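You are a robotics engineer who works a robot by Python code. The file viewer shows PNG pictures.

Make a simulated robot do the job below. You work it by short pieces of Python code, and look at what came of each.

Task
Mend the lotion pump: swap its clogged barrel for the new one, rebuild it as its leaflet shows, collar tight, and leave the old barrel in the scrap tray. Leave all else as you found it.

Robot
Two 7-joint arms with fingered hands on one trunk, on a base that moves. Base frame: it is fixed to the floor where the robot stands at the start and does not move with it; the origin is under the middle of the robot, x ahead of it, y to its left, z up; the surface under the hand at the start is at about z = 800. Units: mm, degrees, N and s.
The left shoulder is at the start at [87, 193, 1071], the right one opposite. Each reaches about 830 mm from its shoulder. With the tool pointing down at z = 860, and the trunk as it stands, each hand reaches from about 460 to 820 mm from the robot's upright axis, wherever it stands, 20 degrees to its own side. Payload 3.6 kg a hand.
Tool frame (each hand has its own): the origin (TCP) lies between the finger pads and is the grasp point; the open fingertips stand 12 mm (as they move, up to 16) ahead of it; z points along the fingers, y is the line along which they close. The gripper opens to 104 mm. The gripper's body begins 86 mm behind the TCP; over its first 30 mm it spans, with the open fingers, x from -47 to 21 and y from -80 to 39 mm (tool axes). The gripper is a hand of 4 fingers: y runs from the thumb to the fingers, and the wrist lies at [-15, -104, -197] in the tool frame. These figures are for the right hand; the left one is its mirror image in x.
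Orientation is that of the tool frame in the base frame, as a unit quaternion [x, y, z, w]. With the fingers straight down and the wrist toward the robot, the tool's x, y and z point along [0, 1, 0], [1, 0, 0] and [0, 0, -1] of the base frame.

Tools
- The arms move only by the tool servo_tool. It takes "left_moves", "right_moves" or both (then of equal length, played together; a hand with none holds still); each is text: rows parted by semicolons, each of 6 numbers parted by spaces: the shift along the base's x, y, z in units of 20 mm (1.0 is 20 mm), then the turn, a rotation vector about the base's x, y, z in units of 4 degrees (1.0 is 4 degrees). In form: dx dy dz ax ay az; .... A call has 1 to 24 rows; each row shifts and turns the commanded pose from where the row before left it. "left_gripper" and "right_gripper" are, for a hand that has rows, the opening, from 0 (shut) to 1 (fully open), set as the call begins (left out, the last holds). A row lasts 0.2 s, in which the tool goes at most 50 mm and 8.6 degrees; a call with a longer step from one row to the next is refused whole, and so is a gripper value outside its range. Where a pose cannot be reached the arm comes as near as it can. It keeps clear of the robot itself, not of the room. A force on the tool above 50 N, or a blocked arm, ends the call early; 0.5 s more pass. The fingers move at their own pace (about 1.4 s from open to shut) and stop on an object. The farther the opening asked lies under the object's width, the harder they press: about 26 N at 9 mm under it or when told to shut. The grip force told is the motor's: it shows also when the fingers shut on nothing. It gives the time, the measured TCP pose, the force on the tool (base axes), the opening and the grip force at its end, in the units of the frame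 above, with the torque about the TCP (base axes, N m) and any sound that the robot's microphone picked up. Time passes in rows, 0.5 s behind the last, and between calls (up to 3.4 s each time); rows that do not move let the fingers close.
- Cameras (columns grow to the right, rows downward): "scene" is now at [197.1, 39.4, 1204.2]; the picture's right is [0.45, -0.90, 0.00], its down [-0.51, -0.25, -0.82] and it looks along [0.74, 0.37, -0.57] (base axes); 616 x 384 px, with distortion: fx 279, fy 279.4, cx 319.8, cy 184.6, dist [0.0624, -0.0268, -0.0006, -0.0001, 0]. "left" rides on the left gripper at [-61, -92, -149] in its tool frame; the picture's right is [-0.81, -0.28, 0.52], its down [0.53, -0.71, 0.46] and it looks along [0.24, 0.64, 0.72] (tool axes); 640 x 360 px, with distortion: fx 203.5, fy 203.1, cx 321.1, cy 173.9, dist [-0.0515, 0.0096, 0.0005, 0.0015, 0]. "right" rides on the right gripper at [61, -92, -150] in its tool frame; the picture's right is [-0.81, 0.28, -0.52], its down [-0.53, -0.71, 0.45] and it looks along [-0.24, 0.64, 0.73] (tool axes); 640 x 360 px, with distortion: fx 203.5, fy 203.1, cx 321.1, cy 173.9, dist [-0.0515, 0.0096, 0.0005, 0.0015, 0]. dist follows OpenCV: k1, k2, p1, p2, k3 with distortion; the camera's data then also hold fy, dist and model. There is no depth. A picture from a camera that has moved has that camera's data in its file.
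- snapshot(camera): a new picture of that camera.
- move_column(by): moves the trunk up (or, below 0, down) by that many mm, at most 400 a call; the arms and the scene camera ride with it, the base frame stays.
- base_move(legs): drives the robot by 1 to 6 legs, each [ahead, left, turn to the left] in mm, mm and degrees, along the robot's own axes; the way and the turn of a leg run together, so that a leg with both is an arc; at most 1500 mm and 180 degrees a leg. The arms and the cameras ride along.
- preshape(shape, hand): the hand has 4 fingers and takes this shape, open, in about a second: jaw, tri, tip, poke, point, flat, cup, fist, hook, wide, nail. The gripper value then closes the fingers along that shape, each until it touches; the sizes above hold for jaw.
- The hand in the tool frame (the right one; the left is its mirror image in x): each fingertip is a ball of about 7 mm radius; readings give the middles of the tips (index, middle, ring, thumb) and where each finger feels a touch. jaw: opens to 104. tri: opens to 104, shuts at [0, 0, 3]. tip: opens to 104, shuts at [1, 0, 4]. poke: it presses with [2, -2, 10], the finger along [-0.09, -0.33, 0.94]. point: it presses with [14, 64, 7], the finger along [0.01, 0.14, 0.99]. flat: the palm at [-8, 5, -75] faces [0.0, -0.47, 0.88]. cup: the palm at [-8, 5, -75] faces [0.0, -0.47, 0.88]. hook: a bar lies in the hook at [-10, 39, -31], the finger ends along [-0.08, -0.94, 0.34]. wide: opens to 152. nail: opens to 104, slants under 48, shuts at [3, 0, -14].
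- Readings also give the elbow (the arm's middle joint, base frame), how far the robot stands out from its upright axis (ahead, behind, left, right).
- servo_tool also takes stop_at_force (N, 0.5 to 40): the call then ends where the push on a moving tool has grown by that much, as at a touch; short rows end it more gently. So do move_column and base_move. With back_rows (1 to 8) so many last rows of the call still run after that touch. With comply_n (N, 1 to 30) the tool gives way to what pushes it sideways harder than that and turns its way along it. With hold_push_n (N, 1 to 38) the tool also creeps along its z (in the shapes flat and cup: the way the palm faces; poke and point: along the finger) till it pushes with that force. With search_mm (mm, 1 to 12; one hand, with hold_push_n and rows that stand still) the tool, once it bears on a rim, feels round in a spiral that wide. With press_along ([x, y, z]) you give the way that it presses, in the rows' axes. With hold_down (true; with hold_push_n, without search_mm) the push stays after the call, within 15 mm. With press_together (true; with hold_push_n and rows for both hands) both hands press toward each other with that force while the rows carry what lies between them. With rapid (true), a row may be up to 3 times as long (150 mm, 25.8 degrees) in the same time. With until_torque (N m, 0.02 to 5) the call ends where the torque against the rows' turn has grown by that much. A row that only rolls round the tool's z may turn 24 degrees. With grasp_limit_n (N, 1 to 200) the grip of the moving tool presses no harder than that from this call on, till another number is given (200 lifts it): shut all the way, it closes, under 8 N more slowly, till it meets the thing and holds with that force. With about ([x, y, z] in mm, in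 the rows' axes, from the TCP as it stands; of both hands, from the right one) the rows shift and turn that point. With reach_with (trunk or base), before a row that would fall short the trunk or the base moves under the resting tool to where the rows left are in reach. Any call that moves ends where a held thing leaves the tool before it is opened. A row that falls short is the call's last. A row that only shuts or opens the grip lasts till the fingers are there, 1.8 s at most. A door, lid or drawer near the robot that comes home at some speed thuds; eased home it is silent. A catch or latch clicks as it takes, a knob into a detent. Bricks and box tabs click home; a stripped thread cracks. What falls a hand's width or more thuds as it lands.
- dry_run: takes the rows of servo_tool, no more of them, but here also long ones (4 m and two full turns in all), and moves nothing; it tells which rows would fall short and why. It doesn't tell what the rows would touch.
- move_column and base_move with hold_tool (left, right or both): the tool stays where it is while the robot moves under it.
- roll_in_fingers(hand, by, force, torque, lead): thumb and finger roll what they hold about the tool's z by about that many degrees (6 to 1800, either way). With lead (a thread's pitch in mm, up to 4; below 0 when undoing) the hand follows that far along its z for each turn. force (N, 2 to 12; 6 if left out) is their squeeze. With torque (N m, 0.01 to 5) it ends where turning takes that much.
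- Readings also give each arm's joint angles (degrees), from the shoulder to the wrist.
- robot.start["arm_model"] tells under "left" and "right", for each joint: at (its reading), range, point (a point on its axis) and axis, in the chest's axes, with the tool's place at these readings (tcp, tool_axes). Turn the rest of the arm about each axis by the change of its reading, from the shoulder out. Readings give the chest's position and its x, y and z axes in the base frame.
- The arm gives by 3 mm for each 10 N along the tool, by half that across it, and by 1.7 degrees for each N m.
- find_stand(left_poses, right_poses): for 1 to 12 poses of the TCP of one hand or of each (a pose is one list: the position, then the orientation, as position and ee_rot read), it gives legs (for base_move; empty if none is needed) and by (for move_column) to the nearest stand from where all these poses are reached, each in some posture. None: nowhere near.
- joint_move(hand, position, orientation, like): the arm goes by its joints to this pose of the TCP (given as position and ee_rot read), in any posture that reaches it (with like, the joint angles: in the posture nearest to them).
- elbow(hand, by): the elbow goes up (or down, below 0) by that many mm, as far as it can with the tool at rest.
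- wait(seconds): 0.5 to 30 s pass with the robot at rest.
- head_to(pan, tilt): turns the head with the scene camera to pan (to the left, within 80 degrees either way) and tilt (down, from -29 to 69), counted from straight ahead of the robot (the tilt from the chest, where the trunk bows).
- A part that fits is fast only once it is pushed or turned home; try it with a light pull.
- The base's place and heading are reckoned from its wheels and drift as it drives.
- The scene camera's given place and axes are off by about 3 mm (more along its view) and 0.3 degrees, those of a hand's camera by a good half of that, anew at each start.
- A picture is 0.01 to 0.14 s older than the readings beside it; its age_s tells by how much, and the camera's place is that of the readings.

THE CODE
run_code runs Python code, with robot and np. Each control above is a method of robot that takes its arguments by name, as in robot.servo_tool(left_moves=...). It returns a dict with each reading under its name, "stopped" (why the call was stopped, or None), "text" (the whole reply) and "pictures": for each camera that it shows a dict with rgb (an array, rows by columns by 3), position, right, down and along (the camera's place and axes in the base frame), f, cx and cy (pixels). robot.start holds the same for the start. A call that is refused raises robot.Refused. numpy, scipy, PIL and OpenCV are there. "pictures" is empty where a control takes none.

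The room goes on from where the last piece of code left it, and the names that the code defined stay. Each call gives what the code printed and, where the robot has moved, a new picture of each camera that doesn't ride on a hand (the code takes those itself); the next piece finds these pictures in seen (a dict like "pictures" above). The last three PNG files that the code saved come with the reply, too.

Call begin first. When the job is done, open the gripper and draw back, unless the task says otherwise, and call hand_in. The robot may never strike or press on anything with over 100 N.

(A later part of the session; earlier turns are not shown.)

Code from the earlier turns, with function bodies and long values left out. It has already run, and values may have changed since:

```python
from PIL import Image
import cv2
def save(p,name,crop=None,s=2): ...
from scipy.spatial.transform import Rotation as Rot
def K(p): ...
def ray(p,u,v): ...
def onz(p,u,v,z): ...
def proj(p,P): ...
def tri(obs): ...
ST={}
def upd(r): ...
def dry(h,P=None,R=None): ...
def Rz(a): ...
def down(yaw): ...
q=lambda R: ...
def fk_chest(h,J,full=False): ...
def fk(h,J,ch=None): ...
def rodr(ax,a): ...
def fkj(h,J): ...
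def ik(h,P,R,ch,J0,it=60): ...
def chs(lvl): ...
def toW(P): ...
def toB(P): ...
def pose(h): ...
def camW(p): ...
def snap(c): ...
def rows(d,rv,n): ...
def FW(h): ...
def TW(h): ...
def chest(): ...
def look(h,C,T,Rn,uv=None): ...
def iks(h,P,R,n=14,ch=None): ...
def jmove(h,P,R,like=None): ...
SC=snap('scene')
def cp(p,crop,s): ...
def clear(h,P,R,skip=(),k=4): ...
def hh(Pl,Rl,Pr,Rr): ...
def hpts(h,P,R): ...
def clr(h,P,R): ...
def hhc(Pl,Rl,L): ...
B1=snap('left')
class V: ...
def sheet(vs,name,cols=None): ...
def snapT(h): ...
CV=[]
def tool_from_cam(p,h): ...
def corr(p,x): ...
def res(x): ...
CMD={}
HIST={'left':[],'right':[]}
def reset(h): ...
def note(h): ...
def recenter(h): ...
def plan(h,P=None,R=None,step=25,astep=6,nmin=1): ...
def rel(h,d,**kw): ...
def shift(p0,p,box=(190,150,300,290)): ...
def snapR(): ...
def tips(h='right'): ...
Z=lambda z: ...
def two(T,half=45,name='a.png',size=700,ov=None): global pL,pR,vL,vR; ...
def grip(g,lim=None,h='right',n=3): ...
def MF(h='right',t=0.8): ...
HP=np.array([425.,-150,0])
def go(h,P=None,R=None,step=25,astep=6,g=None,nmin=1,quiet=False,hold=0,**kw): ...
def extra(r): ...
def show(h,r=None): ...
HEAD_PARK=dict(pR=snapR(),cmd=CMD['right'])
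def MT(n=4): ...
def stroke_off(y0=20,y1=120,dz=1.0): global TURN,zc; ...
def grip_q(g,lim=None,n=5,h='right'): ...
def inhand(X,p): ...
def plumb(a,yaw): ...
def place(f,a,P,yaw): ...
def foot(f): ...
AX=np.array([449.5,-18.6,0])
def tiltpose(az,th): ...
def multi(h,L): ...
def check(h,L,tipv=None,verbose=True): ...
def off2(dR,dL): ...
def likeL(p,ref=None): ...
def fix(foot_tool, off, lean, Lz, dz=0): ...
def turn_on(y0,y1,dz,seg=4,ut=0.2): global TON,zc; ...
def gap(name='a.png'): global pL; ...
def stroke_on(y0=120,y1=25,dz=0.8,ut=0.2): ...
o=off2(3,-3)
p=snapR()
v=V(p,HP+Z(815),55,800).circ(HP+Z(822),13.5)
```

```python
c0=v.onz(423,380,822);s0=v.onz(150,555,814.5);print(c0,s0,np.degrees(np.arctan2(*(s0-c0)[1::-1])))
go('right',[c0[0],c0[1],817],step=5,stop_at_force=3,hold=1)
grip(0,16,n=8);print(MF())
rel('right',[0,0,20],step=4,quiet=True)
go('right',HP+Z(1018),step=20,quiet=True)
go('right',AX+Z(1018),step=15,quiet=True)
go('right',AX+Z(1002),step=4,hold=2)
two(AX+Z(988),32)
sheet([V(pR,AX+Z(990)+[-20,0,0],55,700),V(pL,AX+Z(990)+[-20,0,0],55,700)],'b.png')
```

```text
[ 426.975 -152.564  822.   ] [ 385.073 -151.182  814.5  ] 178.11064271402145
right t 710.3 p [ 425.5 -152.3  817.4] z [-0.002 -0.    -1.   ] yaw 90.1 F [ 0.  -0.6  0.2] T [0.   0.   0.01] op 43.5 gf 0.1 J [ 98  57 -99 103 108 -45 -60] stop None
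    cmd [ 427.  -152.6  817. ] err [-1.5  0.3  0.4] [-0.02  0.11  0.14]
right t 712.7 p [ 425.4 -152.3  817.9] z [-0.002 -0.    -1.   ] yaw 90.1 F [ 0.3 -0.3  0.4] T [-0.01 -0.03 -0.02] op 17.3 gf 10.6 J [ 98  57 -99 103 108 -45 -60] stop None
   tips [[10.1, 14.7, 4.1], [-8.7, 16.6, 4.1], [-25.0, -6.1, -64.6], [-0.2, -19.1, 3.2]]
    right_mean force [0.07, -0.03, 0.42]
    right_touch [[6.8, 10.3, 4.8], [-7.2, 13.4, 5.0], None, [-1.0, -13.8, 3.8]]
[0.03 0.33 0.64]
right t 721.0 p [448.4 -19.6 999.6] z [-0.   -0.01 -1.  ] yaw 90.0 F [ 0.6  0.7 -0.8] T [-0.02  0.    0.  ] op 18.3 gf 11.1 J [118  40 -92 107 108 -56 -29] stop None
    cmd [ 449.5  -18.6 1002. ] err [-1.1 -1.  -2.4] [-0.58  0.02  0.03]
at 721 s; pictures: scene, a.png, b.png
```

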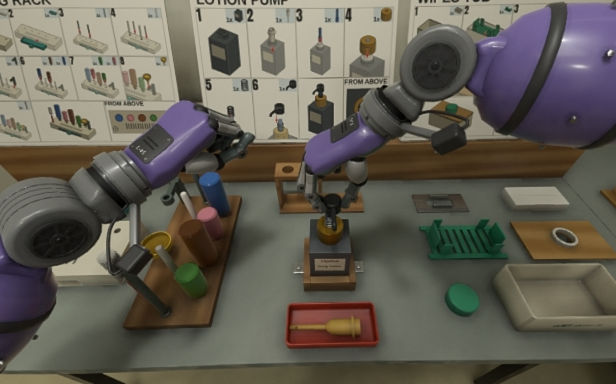

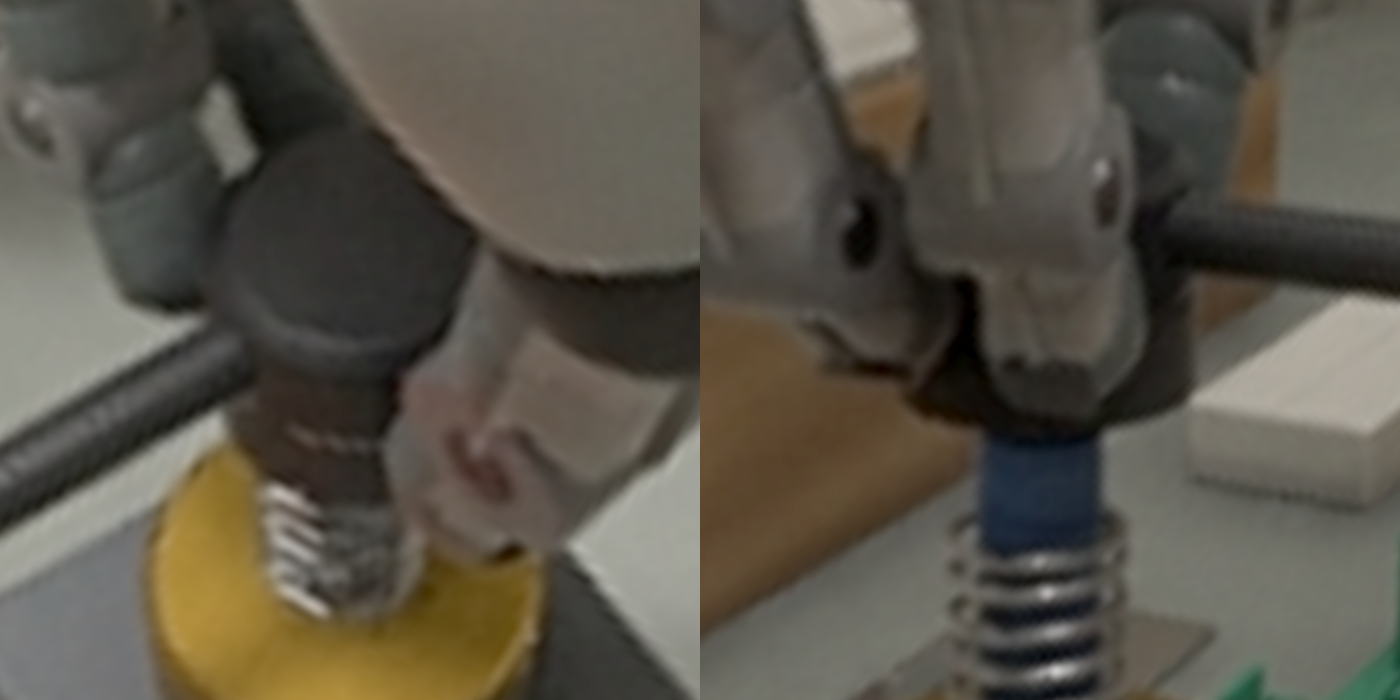

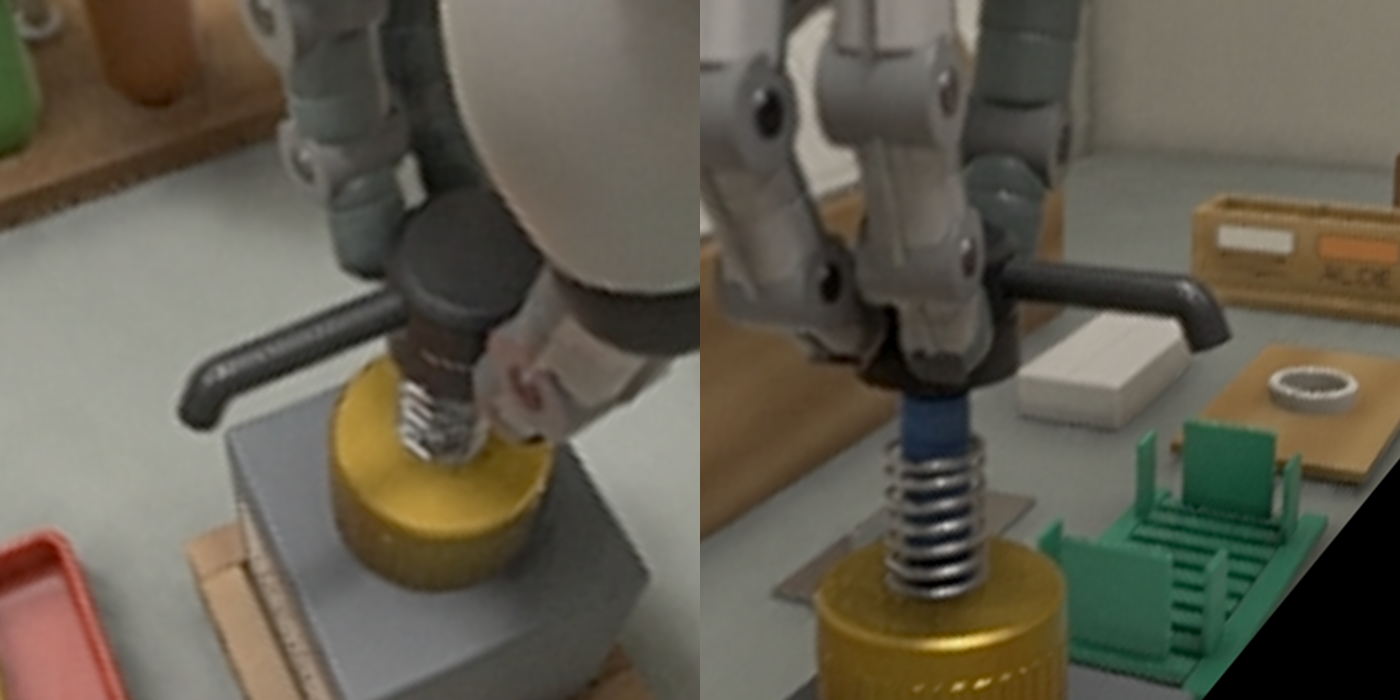

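```python
o=off2(19,9);print(o)
go('right',CMD['right'][0]-o+Z(2),Rot.from_euler('x',0.5,degrees=True)*down(92),step=1,astep=1,hold=2)
ST_=AX+[-0.2,0.8,0]
def ovh(v):
    z=pose('right')[0][2]
    v.circ(ST_+Z(z+3.5),13.5).circ(ST_+Z(z-17),13.5).circ(ST_+Z(945),21,(255,0,0)).circ(ST_+Z(969),8.5,(255,0,0))
two(AX+Z(980),38,size=800,ov=ovh)
```

```text
[ 0.442 -2.448  0.   ]
right t 722.3 p [ 449.4  -18.6 1002. ] z [ 0.    -0.002 -1.   ] yaw 92.0 F [ 0.5 -0.2 -0.8] T [ 0.01 -0.05 -0.04] op 18.3 gf 11.8 J [118  40 -91 106 110 -57 -32] stop None
    cmd [ 449.1  -16.2 1004. ] err [ 0.3 -2.5 -2. ] [-0.61 -0.02 -0.01]
at 722 s; pictures: scene, a.png
```

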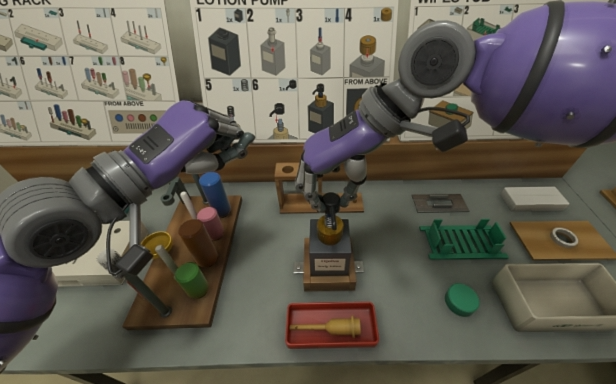

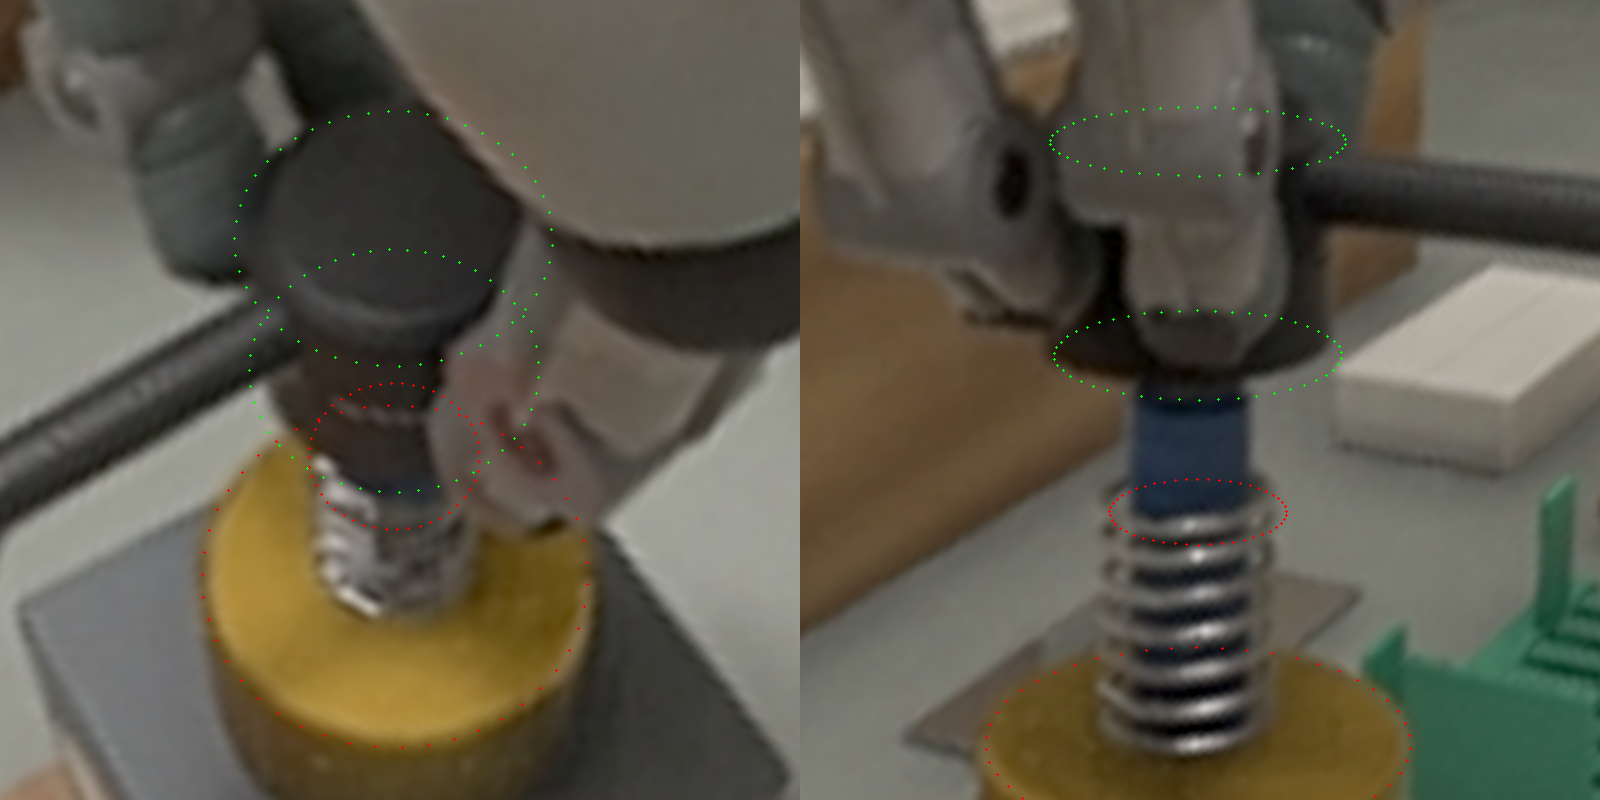

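```python
o=off2(11,-2);print(o)
rel('right',-o+Z(-2),step=1,quiet=True)
go('right',CMD['right'][0]*[1,1,0]+Z(986),step=0.8,stop_at_force=3,hold=1);print(MF())
two(AX+Z(975),38,size=800,ov=ovh)
```

```text
[ 0.7  -0.85  0.  ]
right t 726.3 p [449.  -15.9 991.5] z [ 0.    -0.002 -1.   ] yaw 92.0 F [-0.3  0.2  1. ] T [ 0.    0.   -0.02] op 18.6 gf 16.0 J [117  40 -91 106 109 -56 -32] stop stopped in row 14 (right hand): the force on the tool changed by as much as was asked; the commanded pose now lies on the row's line, as far along as the tool got
    cmd [448.4 -15.3 991.5] err [ 0.6 -0.6  0. ] [-0.61 -0.02 -0.01]
[-0.11  0.04  1.28]
at 727 s; pictures: scene, a.png
```

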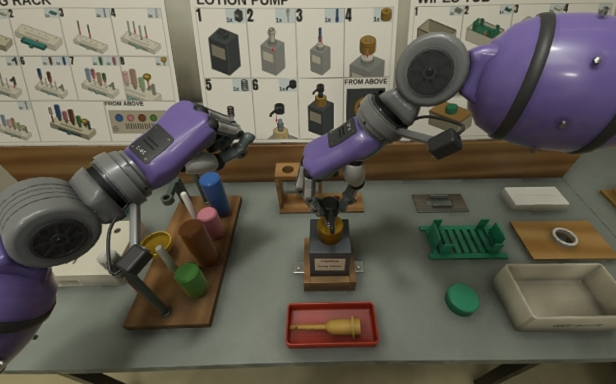

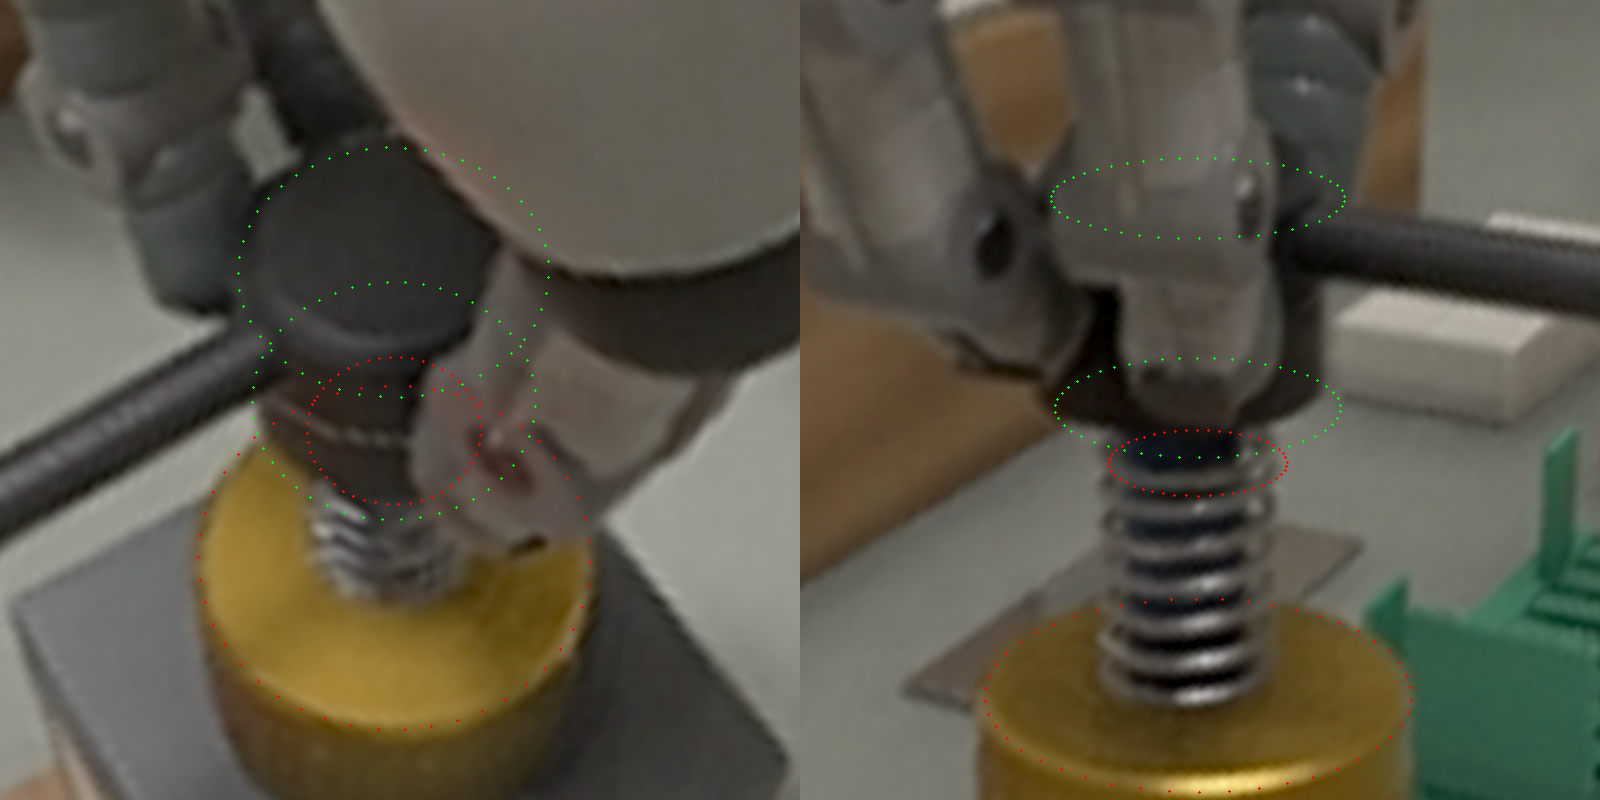

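```python
grip_q(0,24,n=3)
for i in range(10):
    r=rel('right',[0,-0.05,-1.5],step=0.75,quiet=True,hold=2);extra(r);f=MF();print(CMD['right'][0].round(1),pose('right')[0].round(1),f,r['stopped'])
    if f[2]>13 or r['stopped']:break
two(AX+Z(975),38,size=800,ov=ovh)
```

```text
[448.4 -15.4 990. ] [448.3 -16.1 992. ] [-0.27 -0.24  2.52] None
[448.4 -15.4 988.5] [447.9 -15.6 991.4] [ 0.07 -0.33  4.73] None
[448.4 -15.5 987. ] [447.9 -15.6 991.4] [ 0.48 -0.43  4.81] None
[448.4 -15.5 985.5] [448.4 -16.1 987.6] [-0.11 -0.8   4.52] None
    heard snap
[448.4 -15.6 984. ] [447.4 -15.4 986.4] [-0.28  0.24  5.04] None
[448.4 -15.6 982.5] [447.4 -15.3 986.2] [-0.45 -0.05  6.21] None
[448.4 -15.7 981. ] [448.6 -16.2 985.9] [0.19 0.07 7.95] None
[448.4 -15.7 979.5] [448.5 -15.7 985.4] [-0.82 -1.64 12.01] None
[448.4 -15.8 978. ] [448.6 -16.5 985.3] [-2.08 -2.34 14.04] None
at 746 s; pictures: scene, a.png
```

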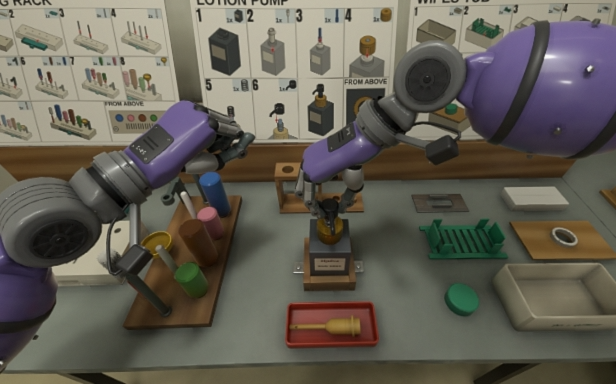

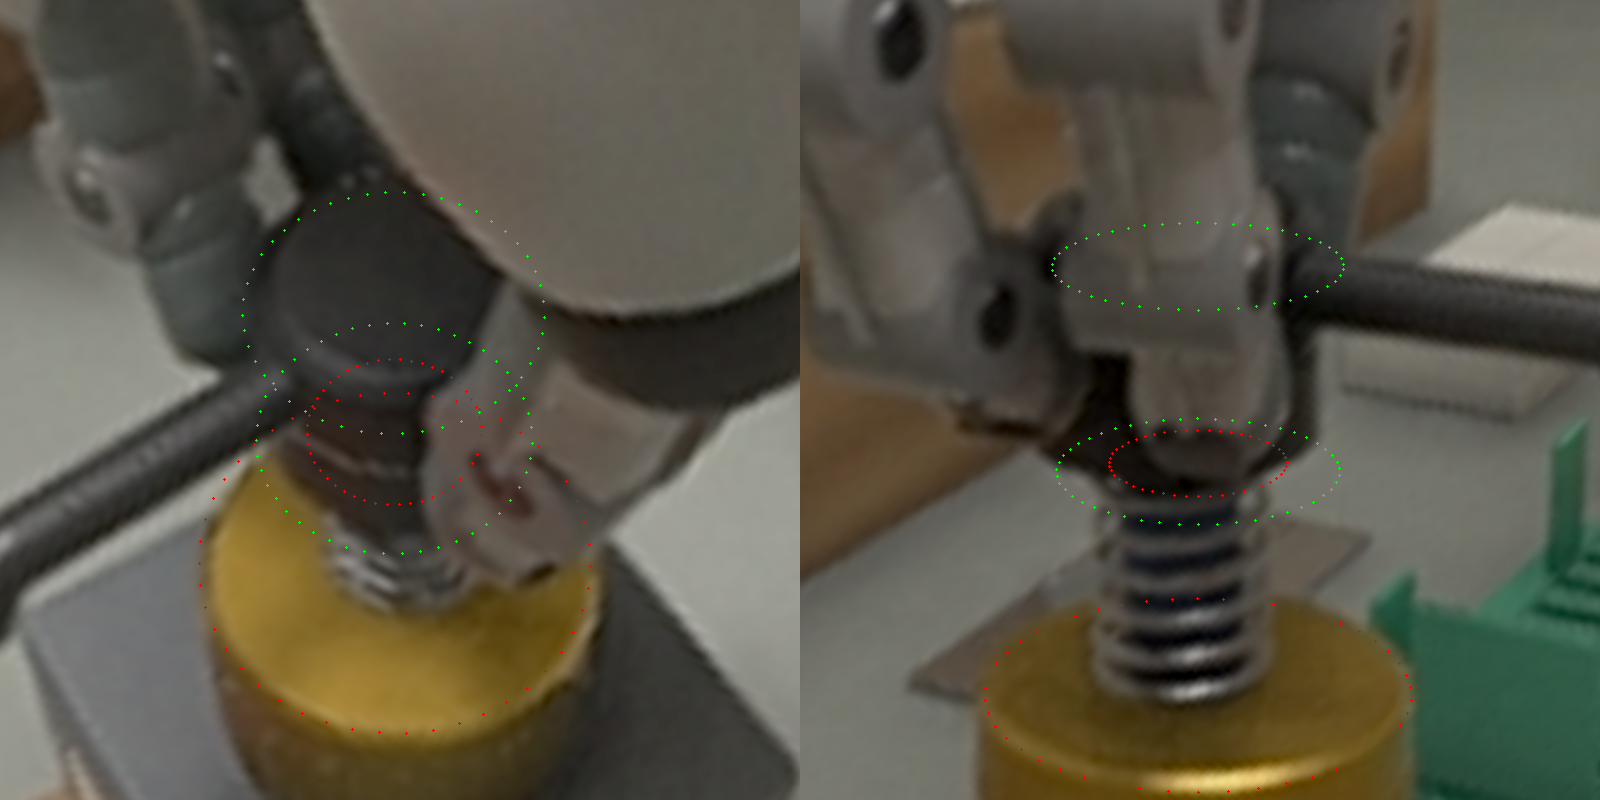

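```python
rel('right',[0,0,5.5],step=1.5,hold=2,quiet=True);print(MF())
grip(0.55,n=6)
rel('right',[0,0,50],step=6,hold=1,quiet=True)
go('right',[470,-10,1040],down(112),hold=2,quiet=True)
pR=snapR();pL=snap('left')
vs=[V(B1,AX+Z(962)+[-8,0,0],55,700),V(pL,AX+Z(962)+[-8,0,0],55,700)]
for v in vs:v.circ(AX+Z(992),13.5).circ(AX+Z(971),13.5).circ(AX+Z(945),21)
sheet(vs,'a.png')
sheet([V(CV[1],AX+Z(945),70,700),V(pR,AX+Z(945),70,700)],'b.png')
```

```text
[-0.69 -0.92  5.4 ]
right t 750.6 p [448.2 -16.1 985.8] z [-0.002 -0.    -1.   ] yaw 91.9 F [-0.2 -0.7 -0.2] T [0.01 0.03 0.  ] op 57.2 gf 0.1 J [116  40 -91 106 108 -56 -32] stop None
   tips [[9.3, 35.4, 3.9], [-7.9, 35.6, 4.6], [-25.5, -7.5, -55.6], [0.2, -36.7, 3.3]]
    right_mean force [-0.02, 0.17, 0.5]
at 754 s; pictures: scene, a.png, b.png
```

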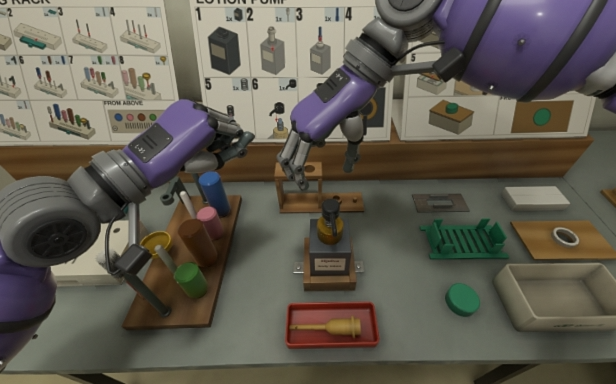

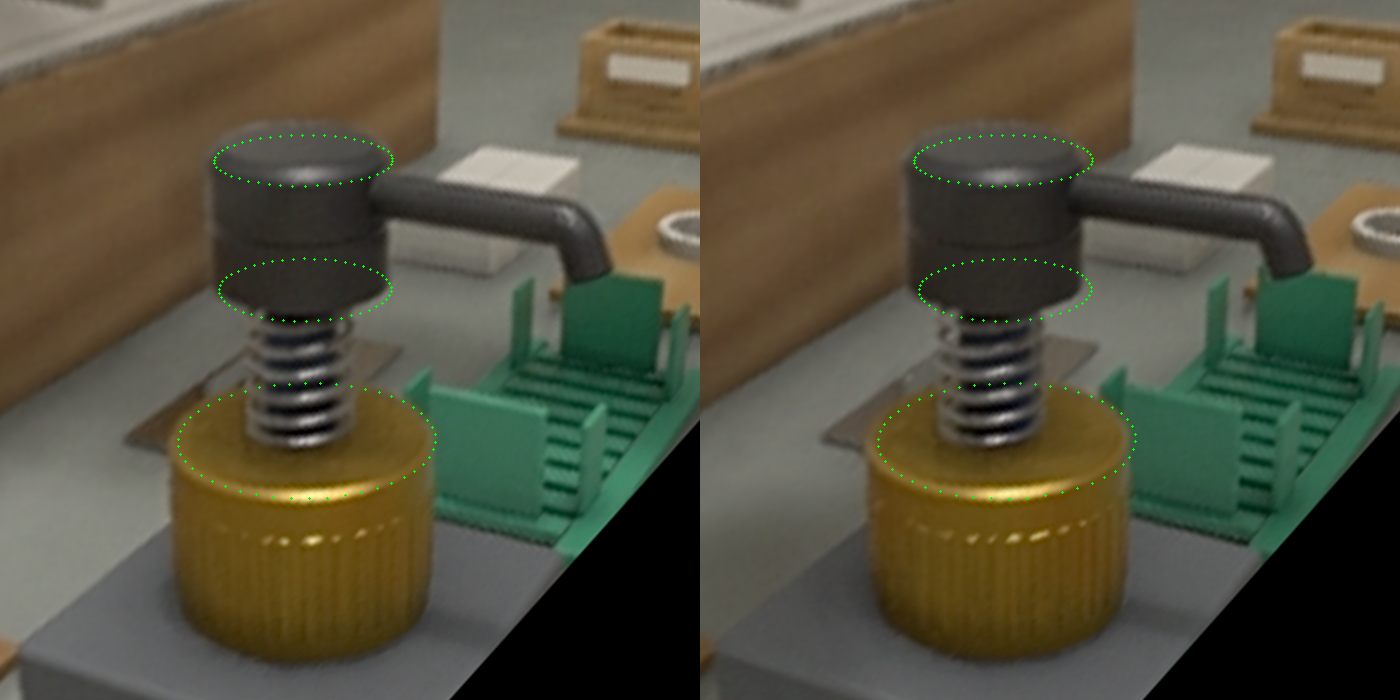

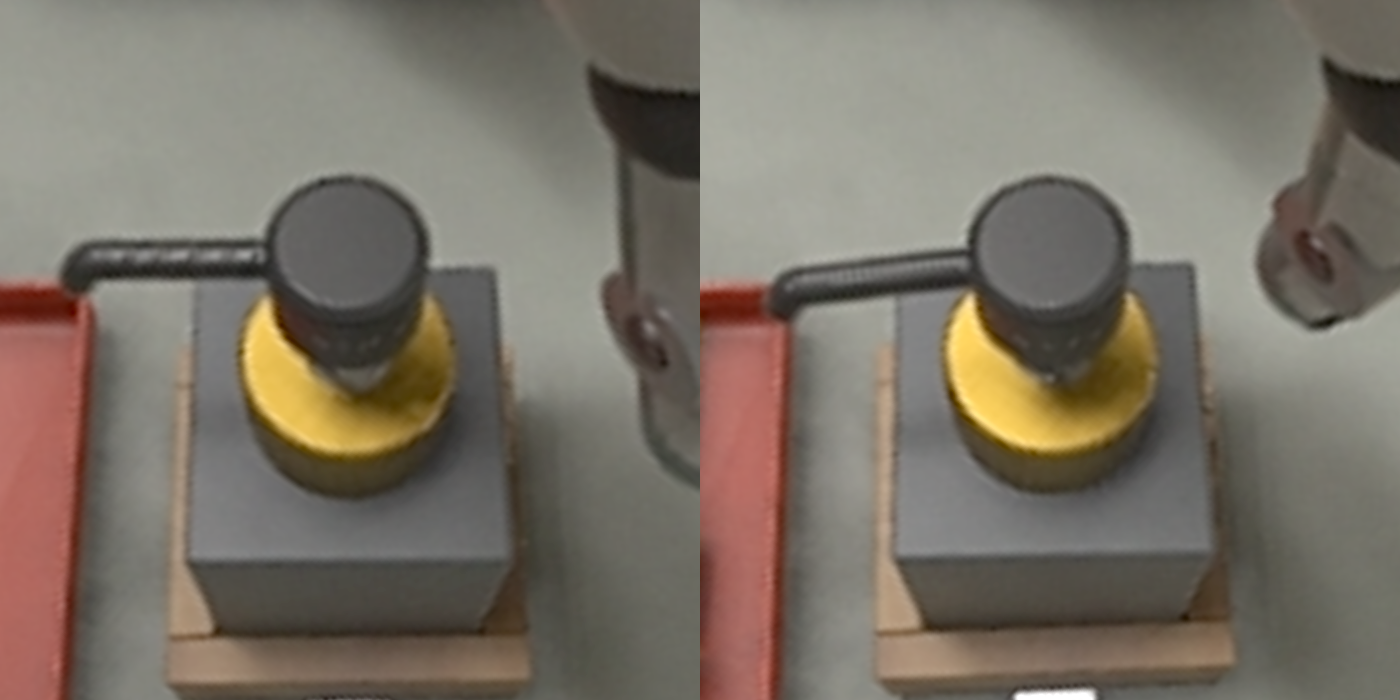

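```python
def az(a_,b_):d=b_-a_;return np.degrees(np.arctan2(d[1],d[0]))%360
va,vb=V(CV[1],AX+Z(945),70,700),V(pR,AX+Z(945),70,700)
print('was',az(va.onz(262,256,988.5),va.onz(95,256,986)),'bottle',az(va.onz(511,562,914),va.onz(188,562,914)))
a1=az(vb.onz(268,266,988.5),vb.onz(100,281,986));a0=az(vb.onz(513,553,914),vb.onz(192,557,914));print('now',a1,'bottle',a0)
HIST['right']=HIST['right'][-2:];print(recenter('right'))
go('right',AX+Z(1025),down(92),quiet=True)
go('right',AX+[-0.2,0.8,986],step=6,stop_at_force=4,hold=1)
grip(0,12,n=8);print(MF())
go('right',None,down(92-(a1-a0)),astep=1,hold=2);print(MF())
```

```text
was 177.8131828111795 bottle 180.30124391311557
now 181.75224676310486 bottle 179.2298559034923
(array([-1.574,  0.114,  1.05 ]), array([-0.314,  0.037,  0.05 ]))
right t 757.4 p [450.4 -18.3 984.7] z [ 0.002  0.    -1.   ] yaw 92.0 F [0.3 1.4 0.1] T [-0.03 -0.    0.  ] op 57.2 gf 0.0 J [116  40 -92 106 108 -56 -33] stop None
    cmd [449.3 -17.8 986. ] err [ 1.1 -0.5 -1.3] [ 0.02 -0.11 -0.01]
right t 760.5 p [450.5 -18.3 984.8] z [ 0.002  0.002 -1.   ] yaw 92.0 F [-0.4 -0.1 -0.1] T [ 0.02  0.01 -0.02] op 18.2 gf 11.9 J [116  40 -92 106 108 -56 -33] stop None
   tips [[9.3, 15.7, 4.2], [-8.0, 14.0, 4.0], [-25.5, -5.1, -64.7], [-0.5, -20.0, 3.1]]
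    right_mean force [-0.08, -0.17, 0.09]
    right_touch [[8.1, 11.7, 4.2], [-5.2, 10.7, 5.9], None, [0.3, -14.4, 2.5]]
[-0.07  0.02  0.18]
right t 762.4 p [450.9 -18.8 986.9] z [ 0.004  0.001 -1.   ] yaw 89.3 F [0.2 0.4 0.3] T [-0.02 -0.05 -0.02] op 18.2 gf 12.1 J [117  41 -92 107 107 -55 -29] stop None
    cmd [449.3 -17.8 986. ] err [ 1.6 -1.   0.9] [ 0.04 -0.23 -0.14]
[ 0.36  0.49 -0.28]
at 763 s; pictures: scene
```

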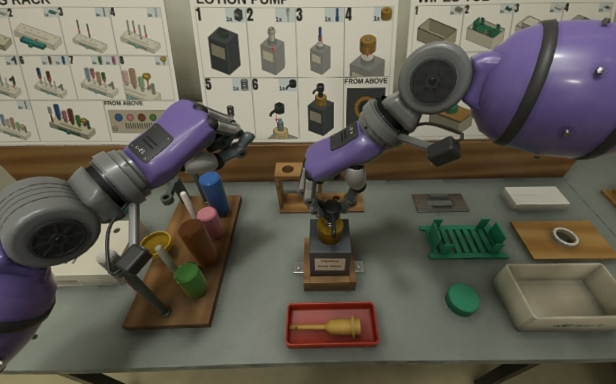

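```python
go('right',None,down(87.3),astep=1,hold=2,quiet=True)
rel('right',[0,0,-8],step=0.8,stop_at_force=7,hold=1);print(MF())
grip(0.55,n=6)
rel('right',[0,0,50],step=6,hold=1,quiet=True)
go('right',[470,-10,1040],down(112),hold=2,quiet=True);p1=snapR()
go('right',[480,-75,1035],down(10),hold=2,quiet=True);p2=snapR();pL=snap('left')
sheet([V(p1,AX+Z(945),70,620),V(p2,AX+Z(945),70,620),V(pL,AX+Z(962)+[-8,0,0],55,620).circ(AX+Z(992),13.5).circ(AX+Z(971),13.5).circ(AX+Z(945),21)],'a.png')
```

```text
right t 766.5 p [450.5 -17.8 984.6] z [ 0.007  0.005 -1.   ] yaw 87.3 F [-0.7 -0.   1.5] T [0.03 0.01 0.01] op 17.6 gf 11.8 J [117  41 -92 108 105 -53 -26] stop stopped in row 8 (right hand): the force on the tool changed by as much as was asked; the commanded pose now lies on the row's line, as far along as the tool got
    cmd [449.3 -17.8 984.6] err [ 1.2 -0.   0. ] [ 0.29 -0.42  0.04]
[0.5  0.17 2.09]
right t 769.8 p [449.3 -17.6 983.8] z [ 0.007  0.005 -1.   ] yaw 87.3 F [-0.1  0.4  0. ] T [-0.01 -0.01 -0.02] op 57.8 gf 0.1 J [117  41 -92 108 105 -53 -26] stop None
   tips [[9.0, 34.8, 4.5], [-8.8, 35.8, 3.6], [-25.5, -7.0, -54.6], [0.2, -36.9, 2.6]]
    right_mean force [0.36, -0.13, 0.46]
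at 777 s; pictures: scene, a.png
```

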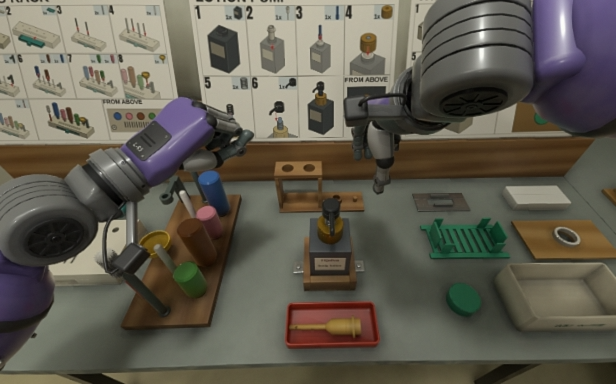

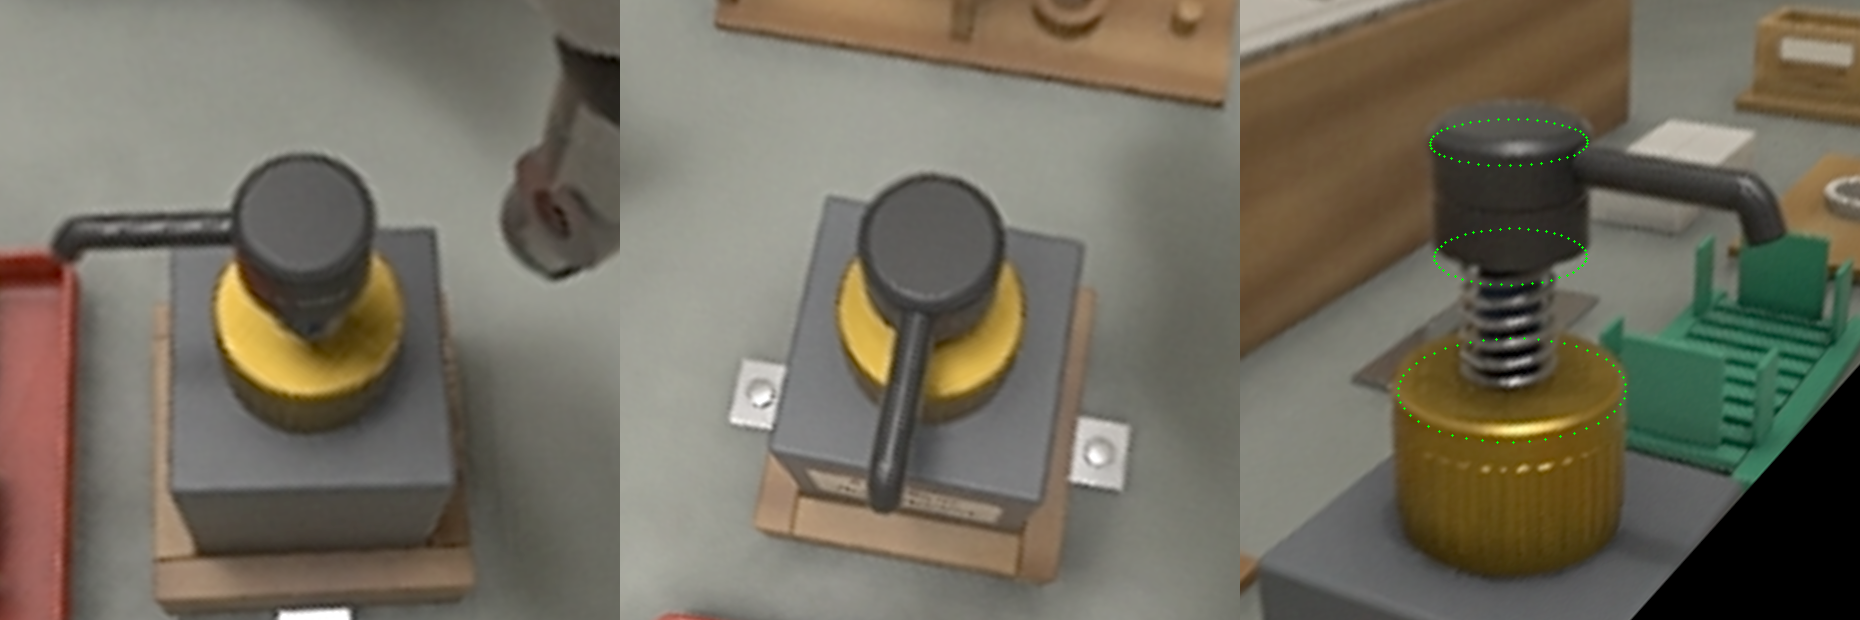

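```python
vs=[V(B1,AX+Z(968),32,800),V(likeL(pL,B1),AX+Z(968),32,800)]
for v in vs:v.circ(AX+Z(992),13.5).circ(AX+Z(971),13.5).circ(AX+Z(945),21)
sheet(vs,'a.png')
print('head',shift(B1,pL,(484,152,560,190)),'collar',shift(B1,pL,(525,200,600,245)),'bottle',shift(B1,pL,(560,250,630,320)))
```

```text
[-0.622 -0.192]
head [0.645 0.341] collar [0.03  0.131] bottle [-0.06   0.319]
at 777 s; pictures: a.png
```

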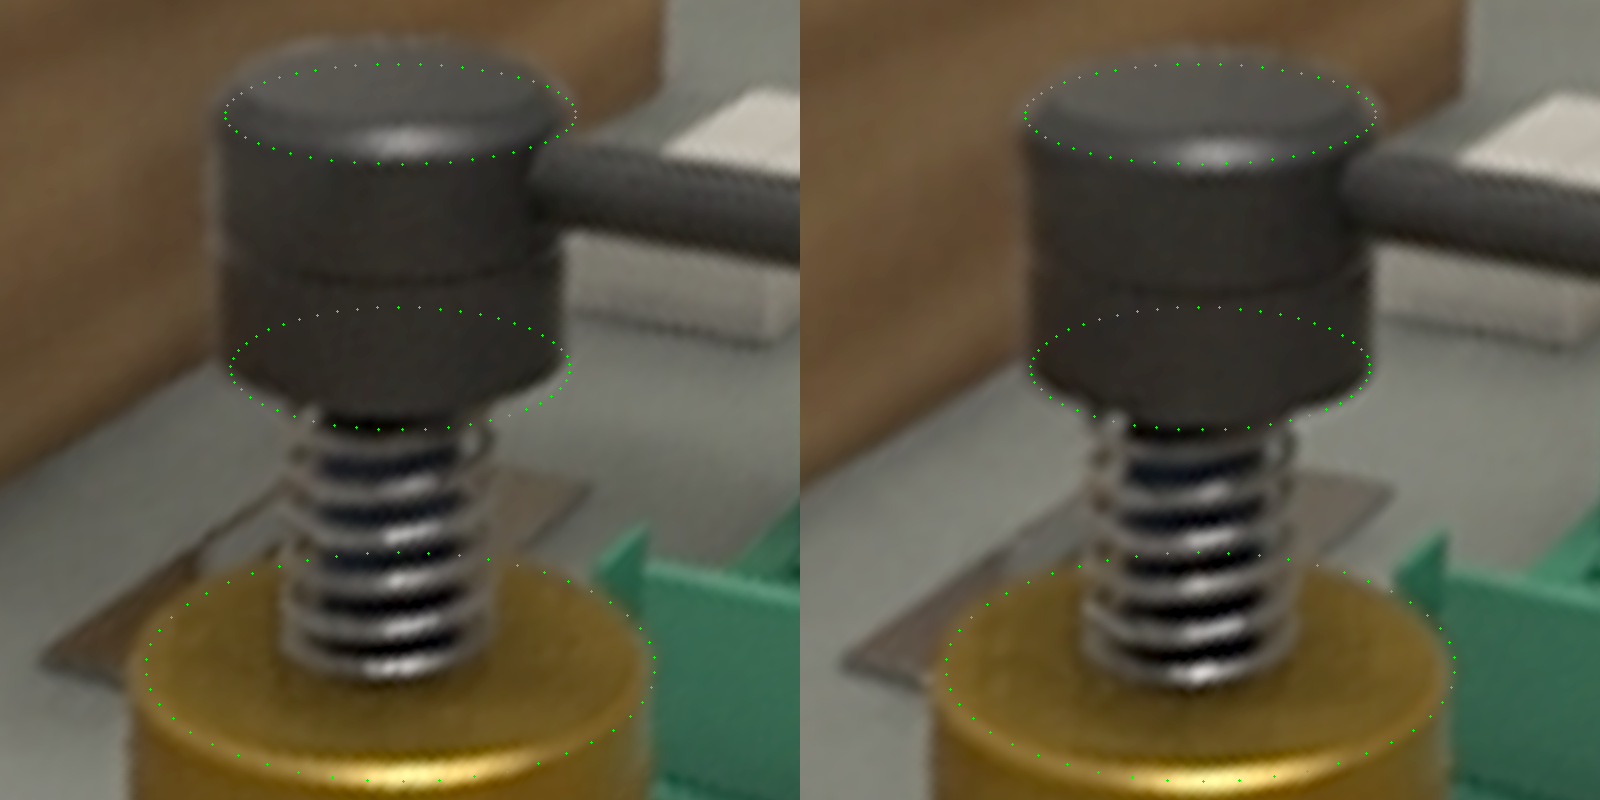

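```python
go('right',[470,-240,1130],down(40),g=1.0)
reset('left')
go('left',CMD['left'][0]+[-10,60,70],quiet=True)
dry('left',[470,330,1150],down(-30))
go('left',[470,330,1150],down(-30))
r=upd(robot.preshape(shape='jaw',hand='left'));r=upd(robot.preshape(shape='jaw',hand='right'))
print(ST['left_opening'],ST['right_opening'])
sc=snap('scene')
Image.fromarray(np.vstack([cv2.resize(x['rgb'][130:384].astype(np.uint8),None,fx=2.6,fy=2.6,interpolation=cv2.INTER_CUBIC) for x in (SC,sc)])).save('a.png')
sheet([V(sc,[400,-20,860],130,800)],'b.png')
```

```text
right t 779.5 p [ 468.1 -240.1 1129.2] z [ 0.003  0.003 -1.   ] yaw 40.0 F [0.1 0.6 0.1] T [-0.01  0.03 -0.03] op 96.2 gf 0.0 J [140  72 -92 113 104 -69   2] stop None
    cmd [ 470. -240. 1130.] err [-1.9 -0.1 -0.8] [ 0.19 -0.17 -0.  ]
every row is in reach
left fingertips at the last pose, as now bent (base frame): [[708.0, 477.0, 1206.0], [719.0, 488.0, 1205.0], [729.0, 501.0, 1210.0], [713.0, 450.0, 1167.0]]
left t 783.5 p [ 470.3  329.8 1148.5] z [ 0.002 -0.006 -1.   ] yaw -30.1 F [ 0.9 -0.2 -0.8] T [-0.03 -0.01 -0.03] op 96.1 gf 0.0 J [ 20 113  18 106 121 -57 -10] stop None
    cmd [ 470.  330. 1150.] err [ 0.3 -0.2 -1.5] [-0.34 -0.13 -0.14]
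97.8 97.6
at 785 s; pictures: scene, a.png, b.png
```

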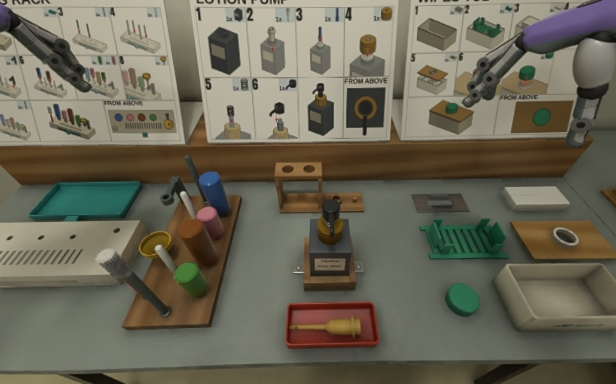

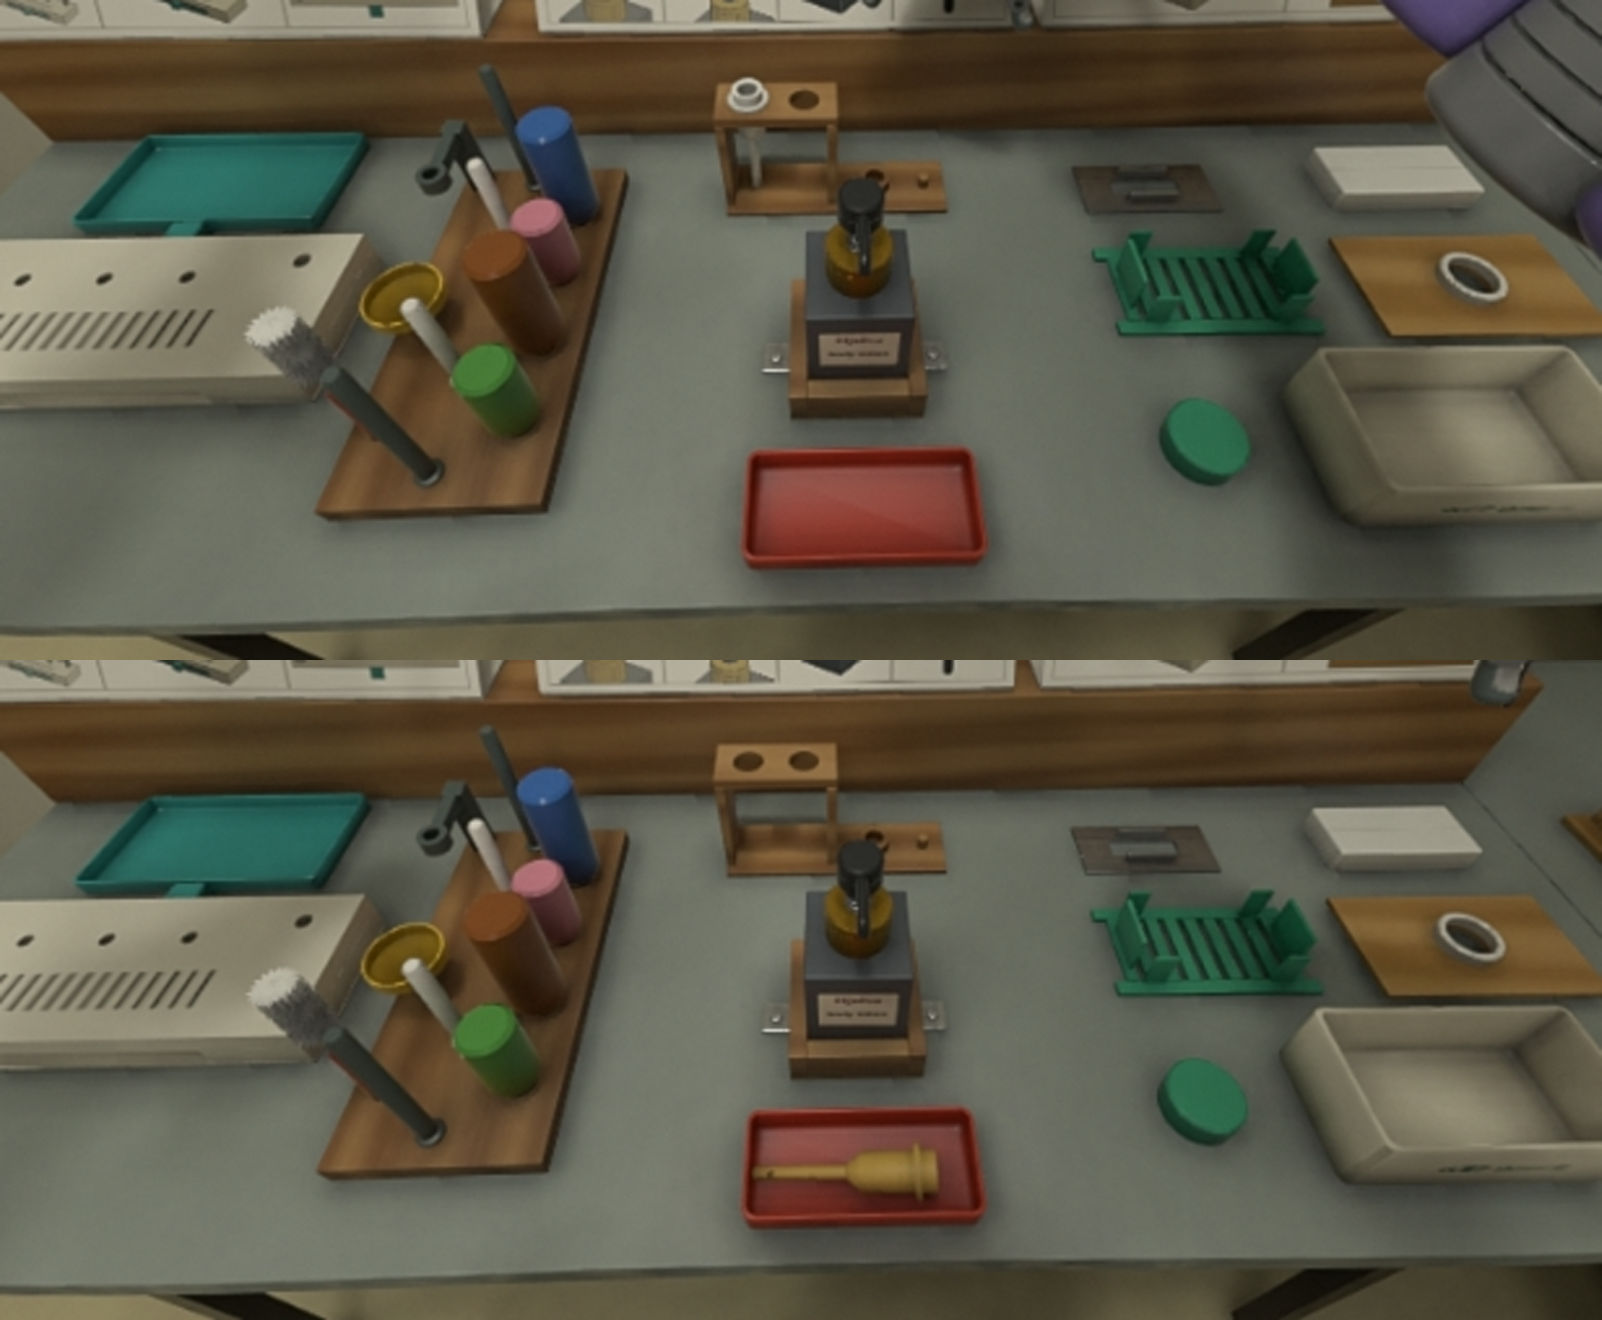

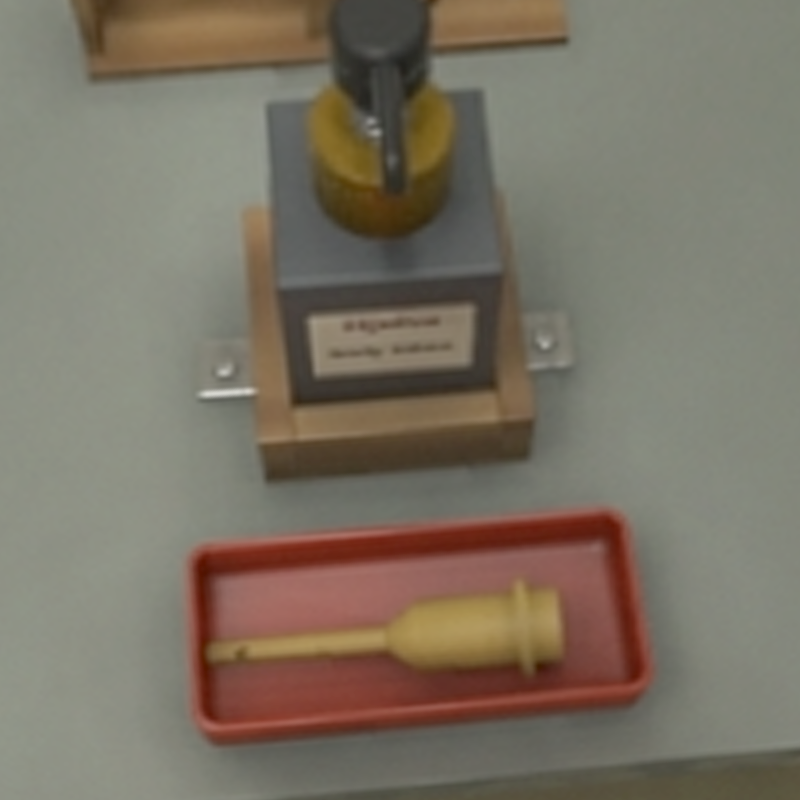

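Request:
hand_in()

```text
Handed in.
```

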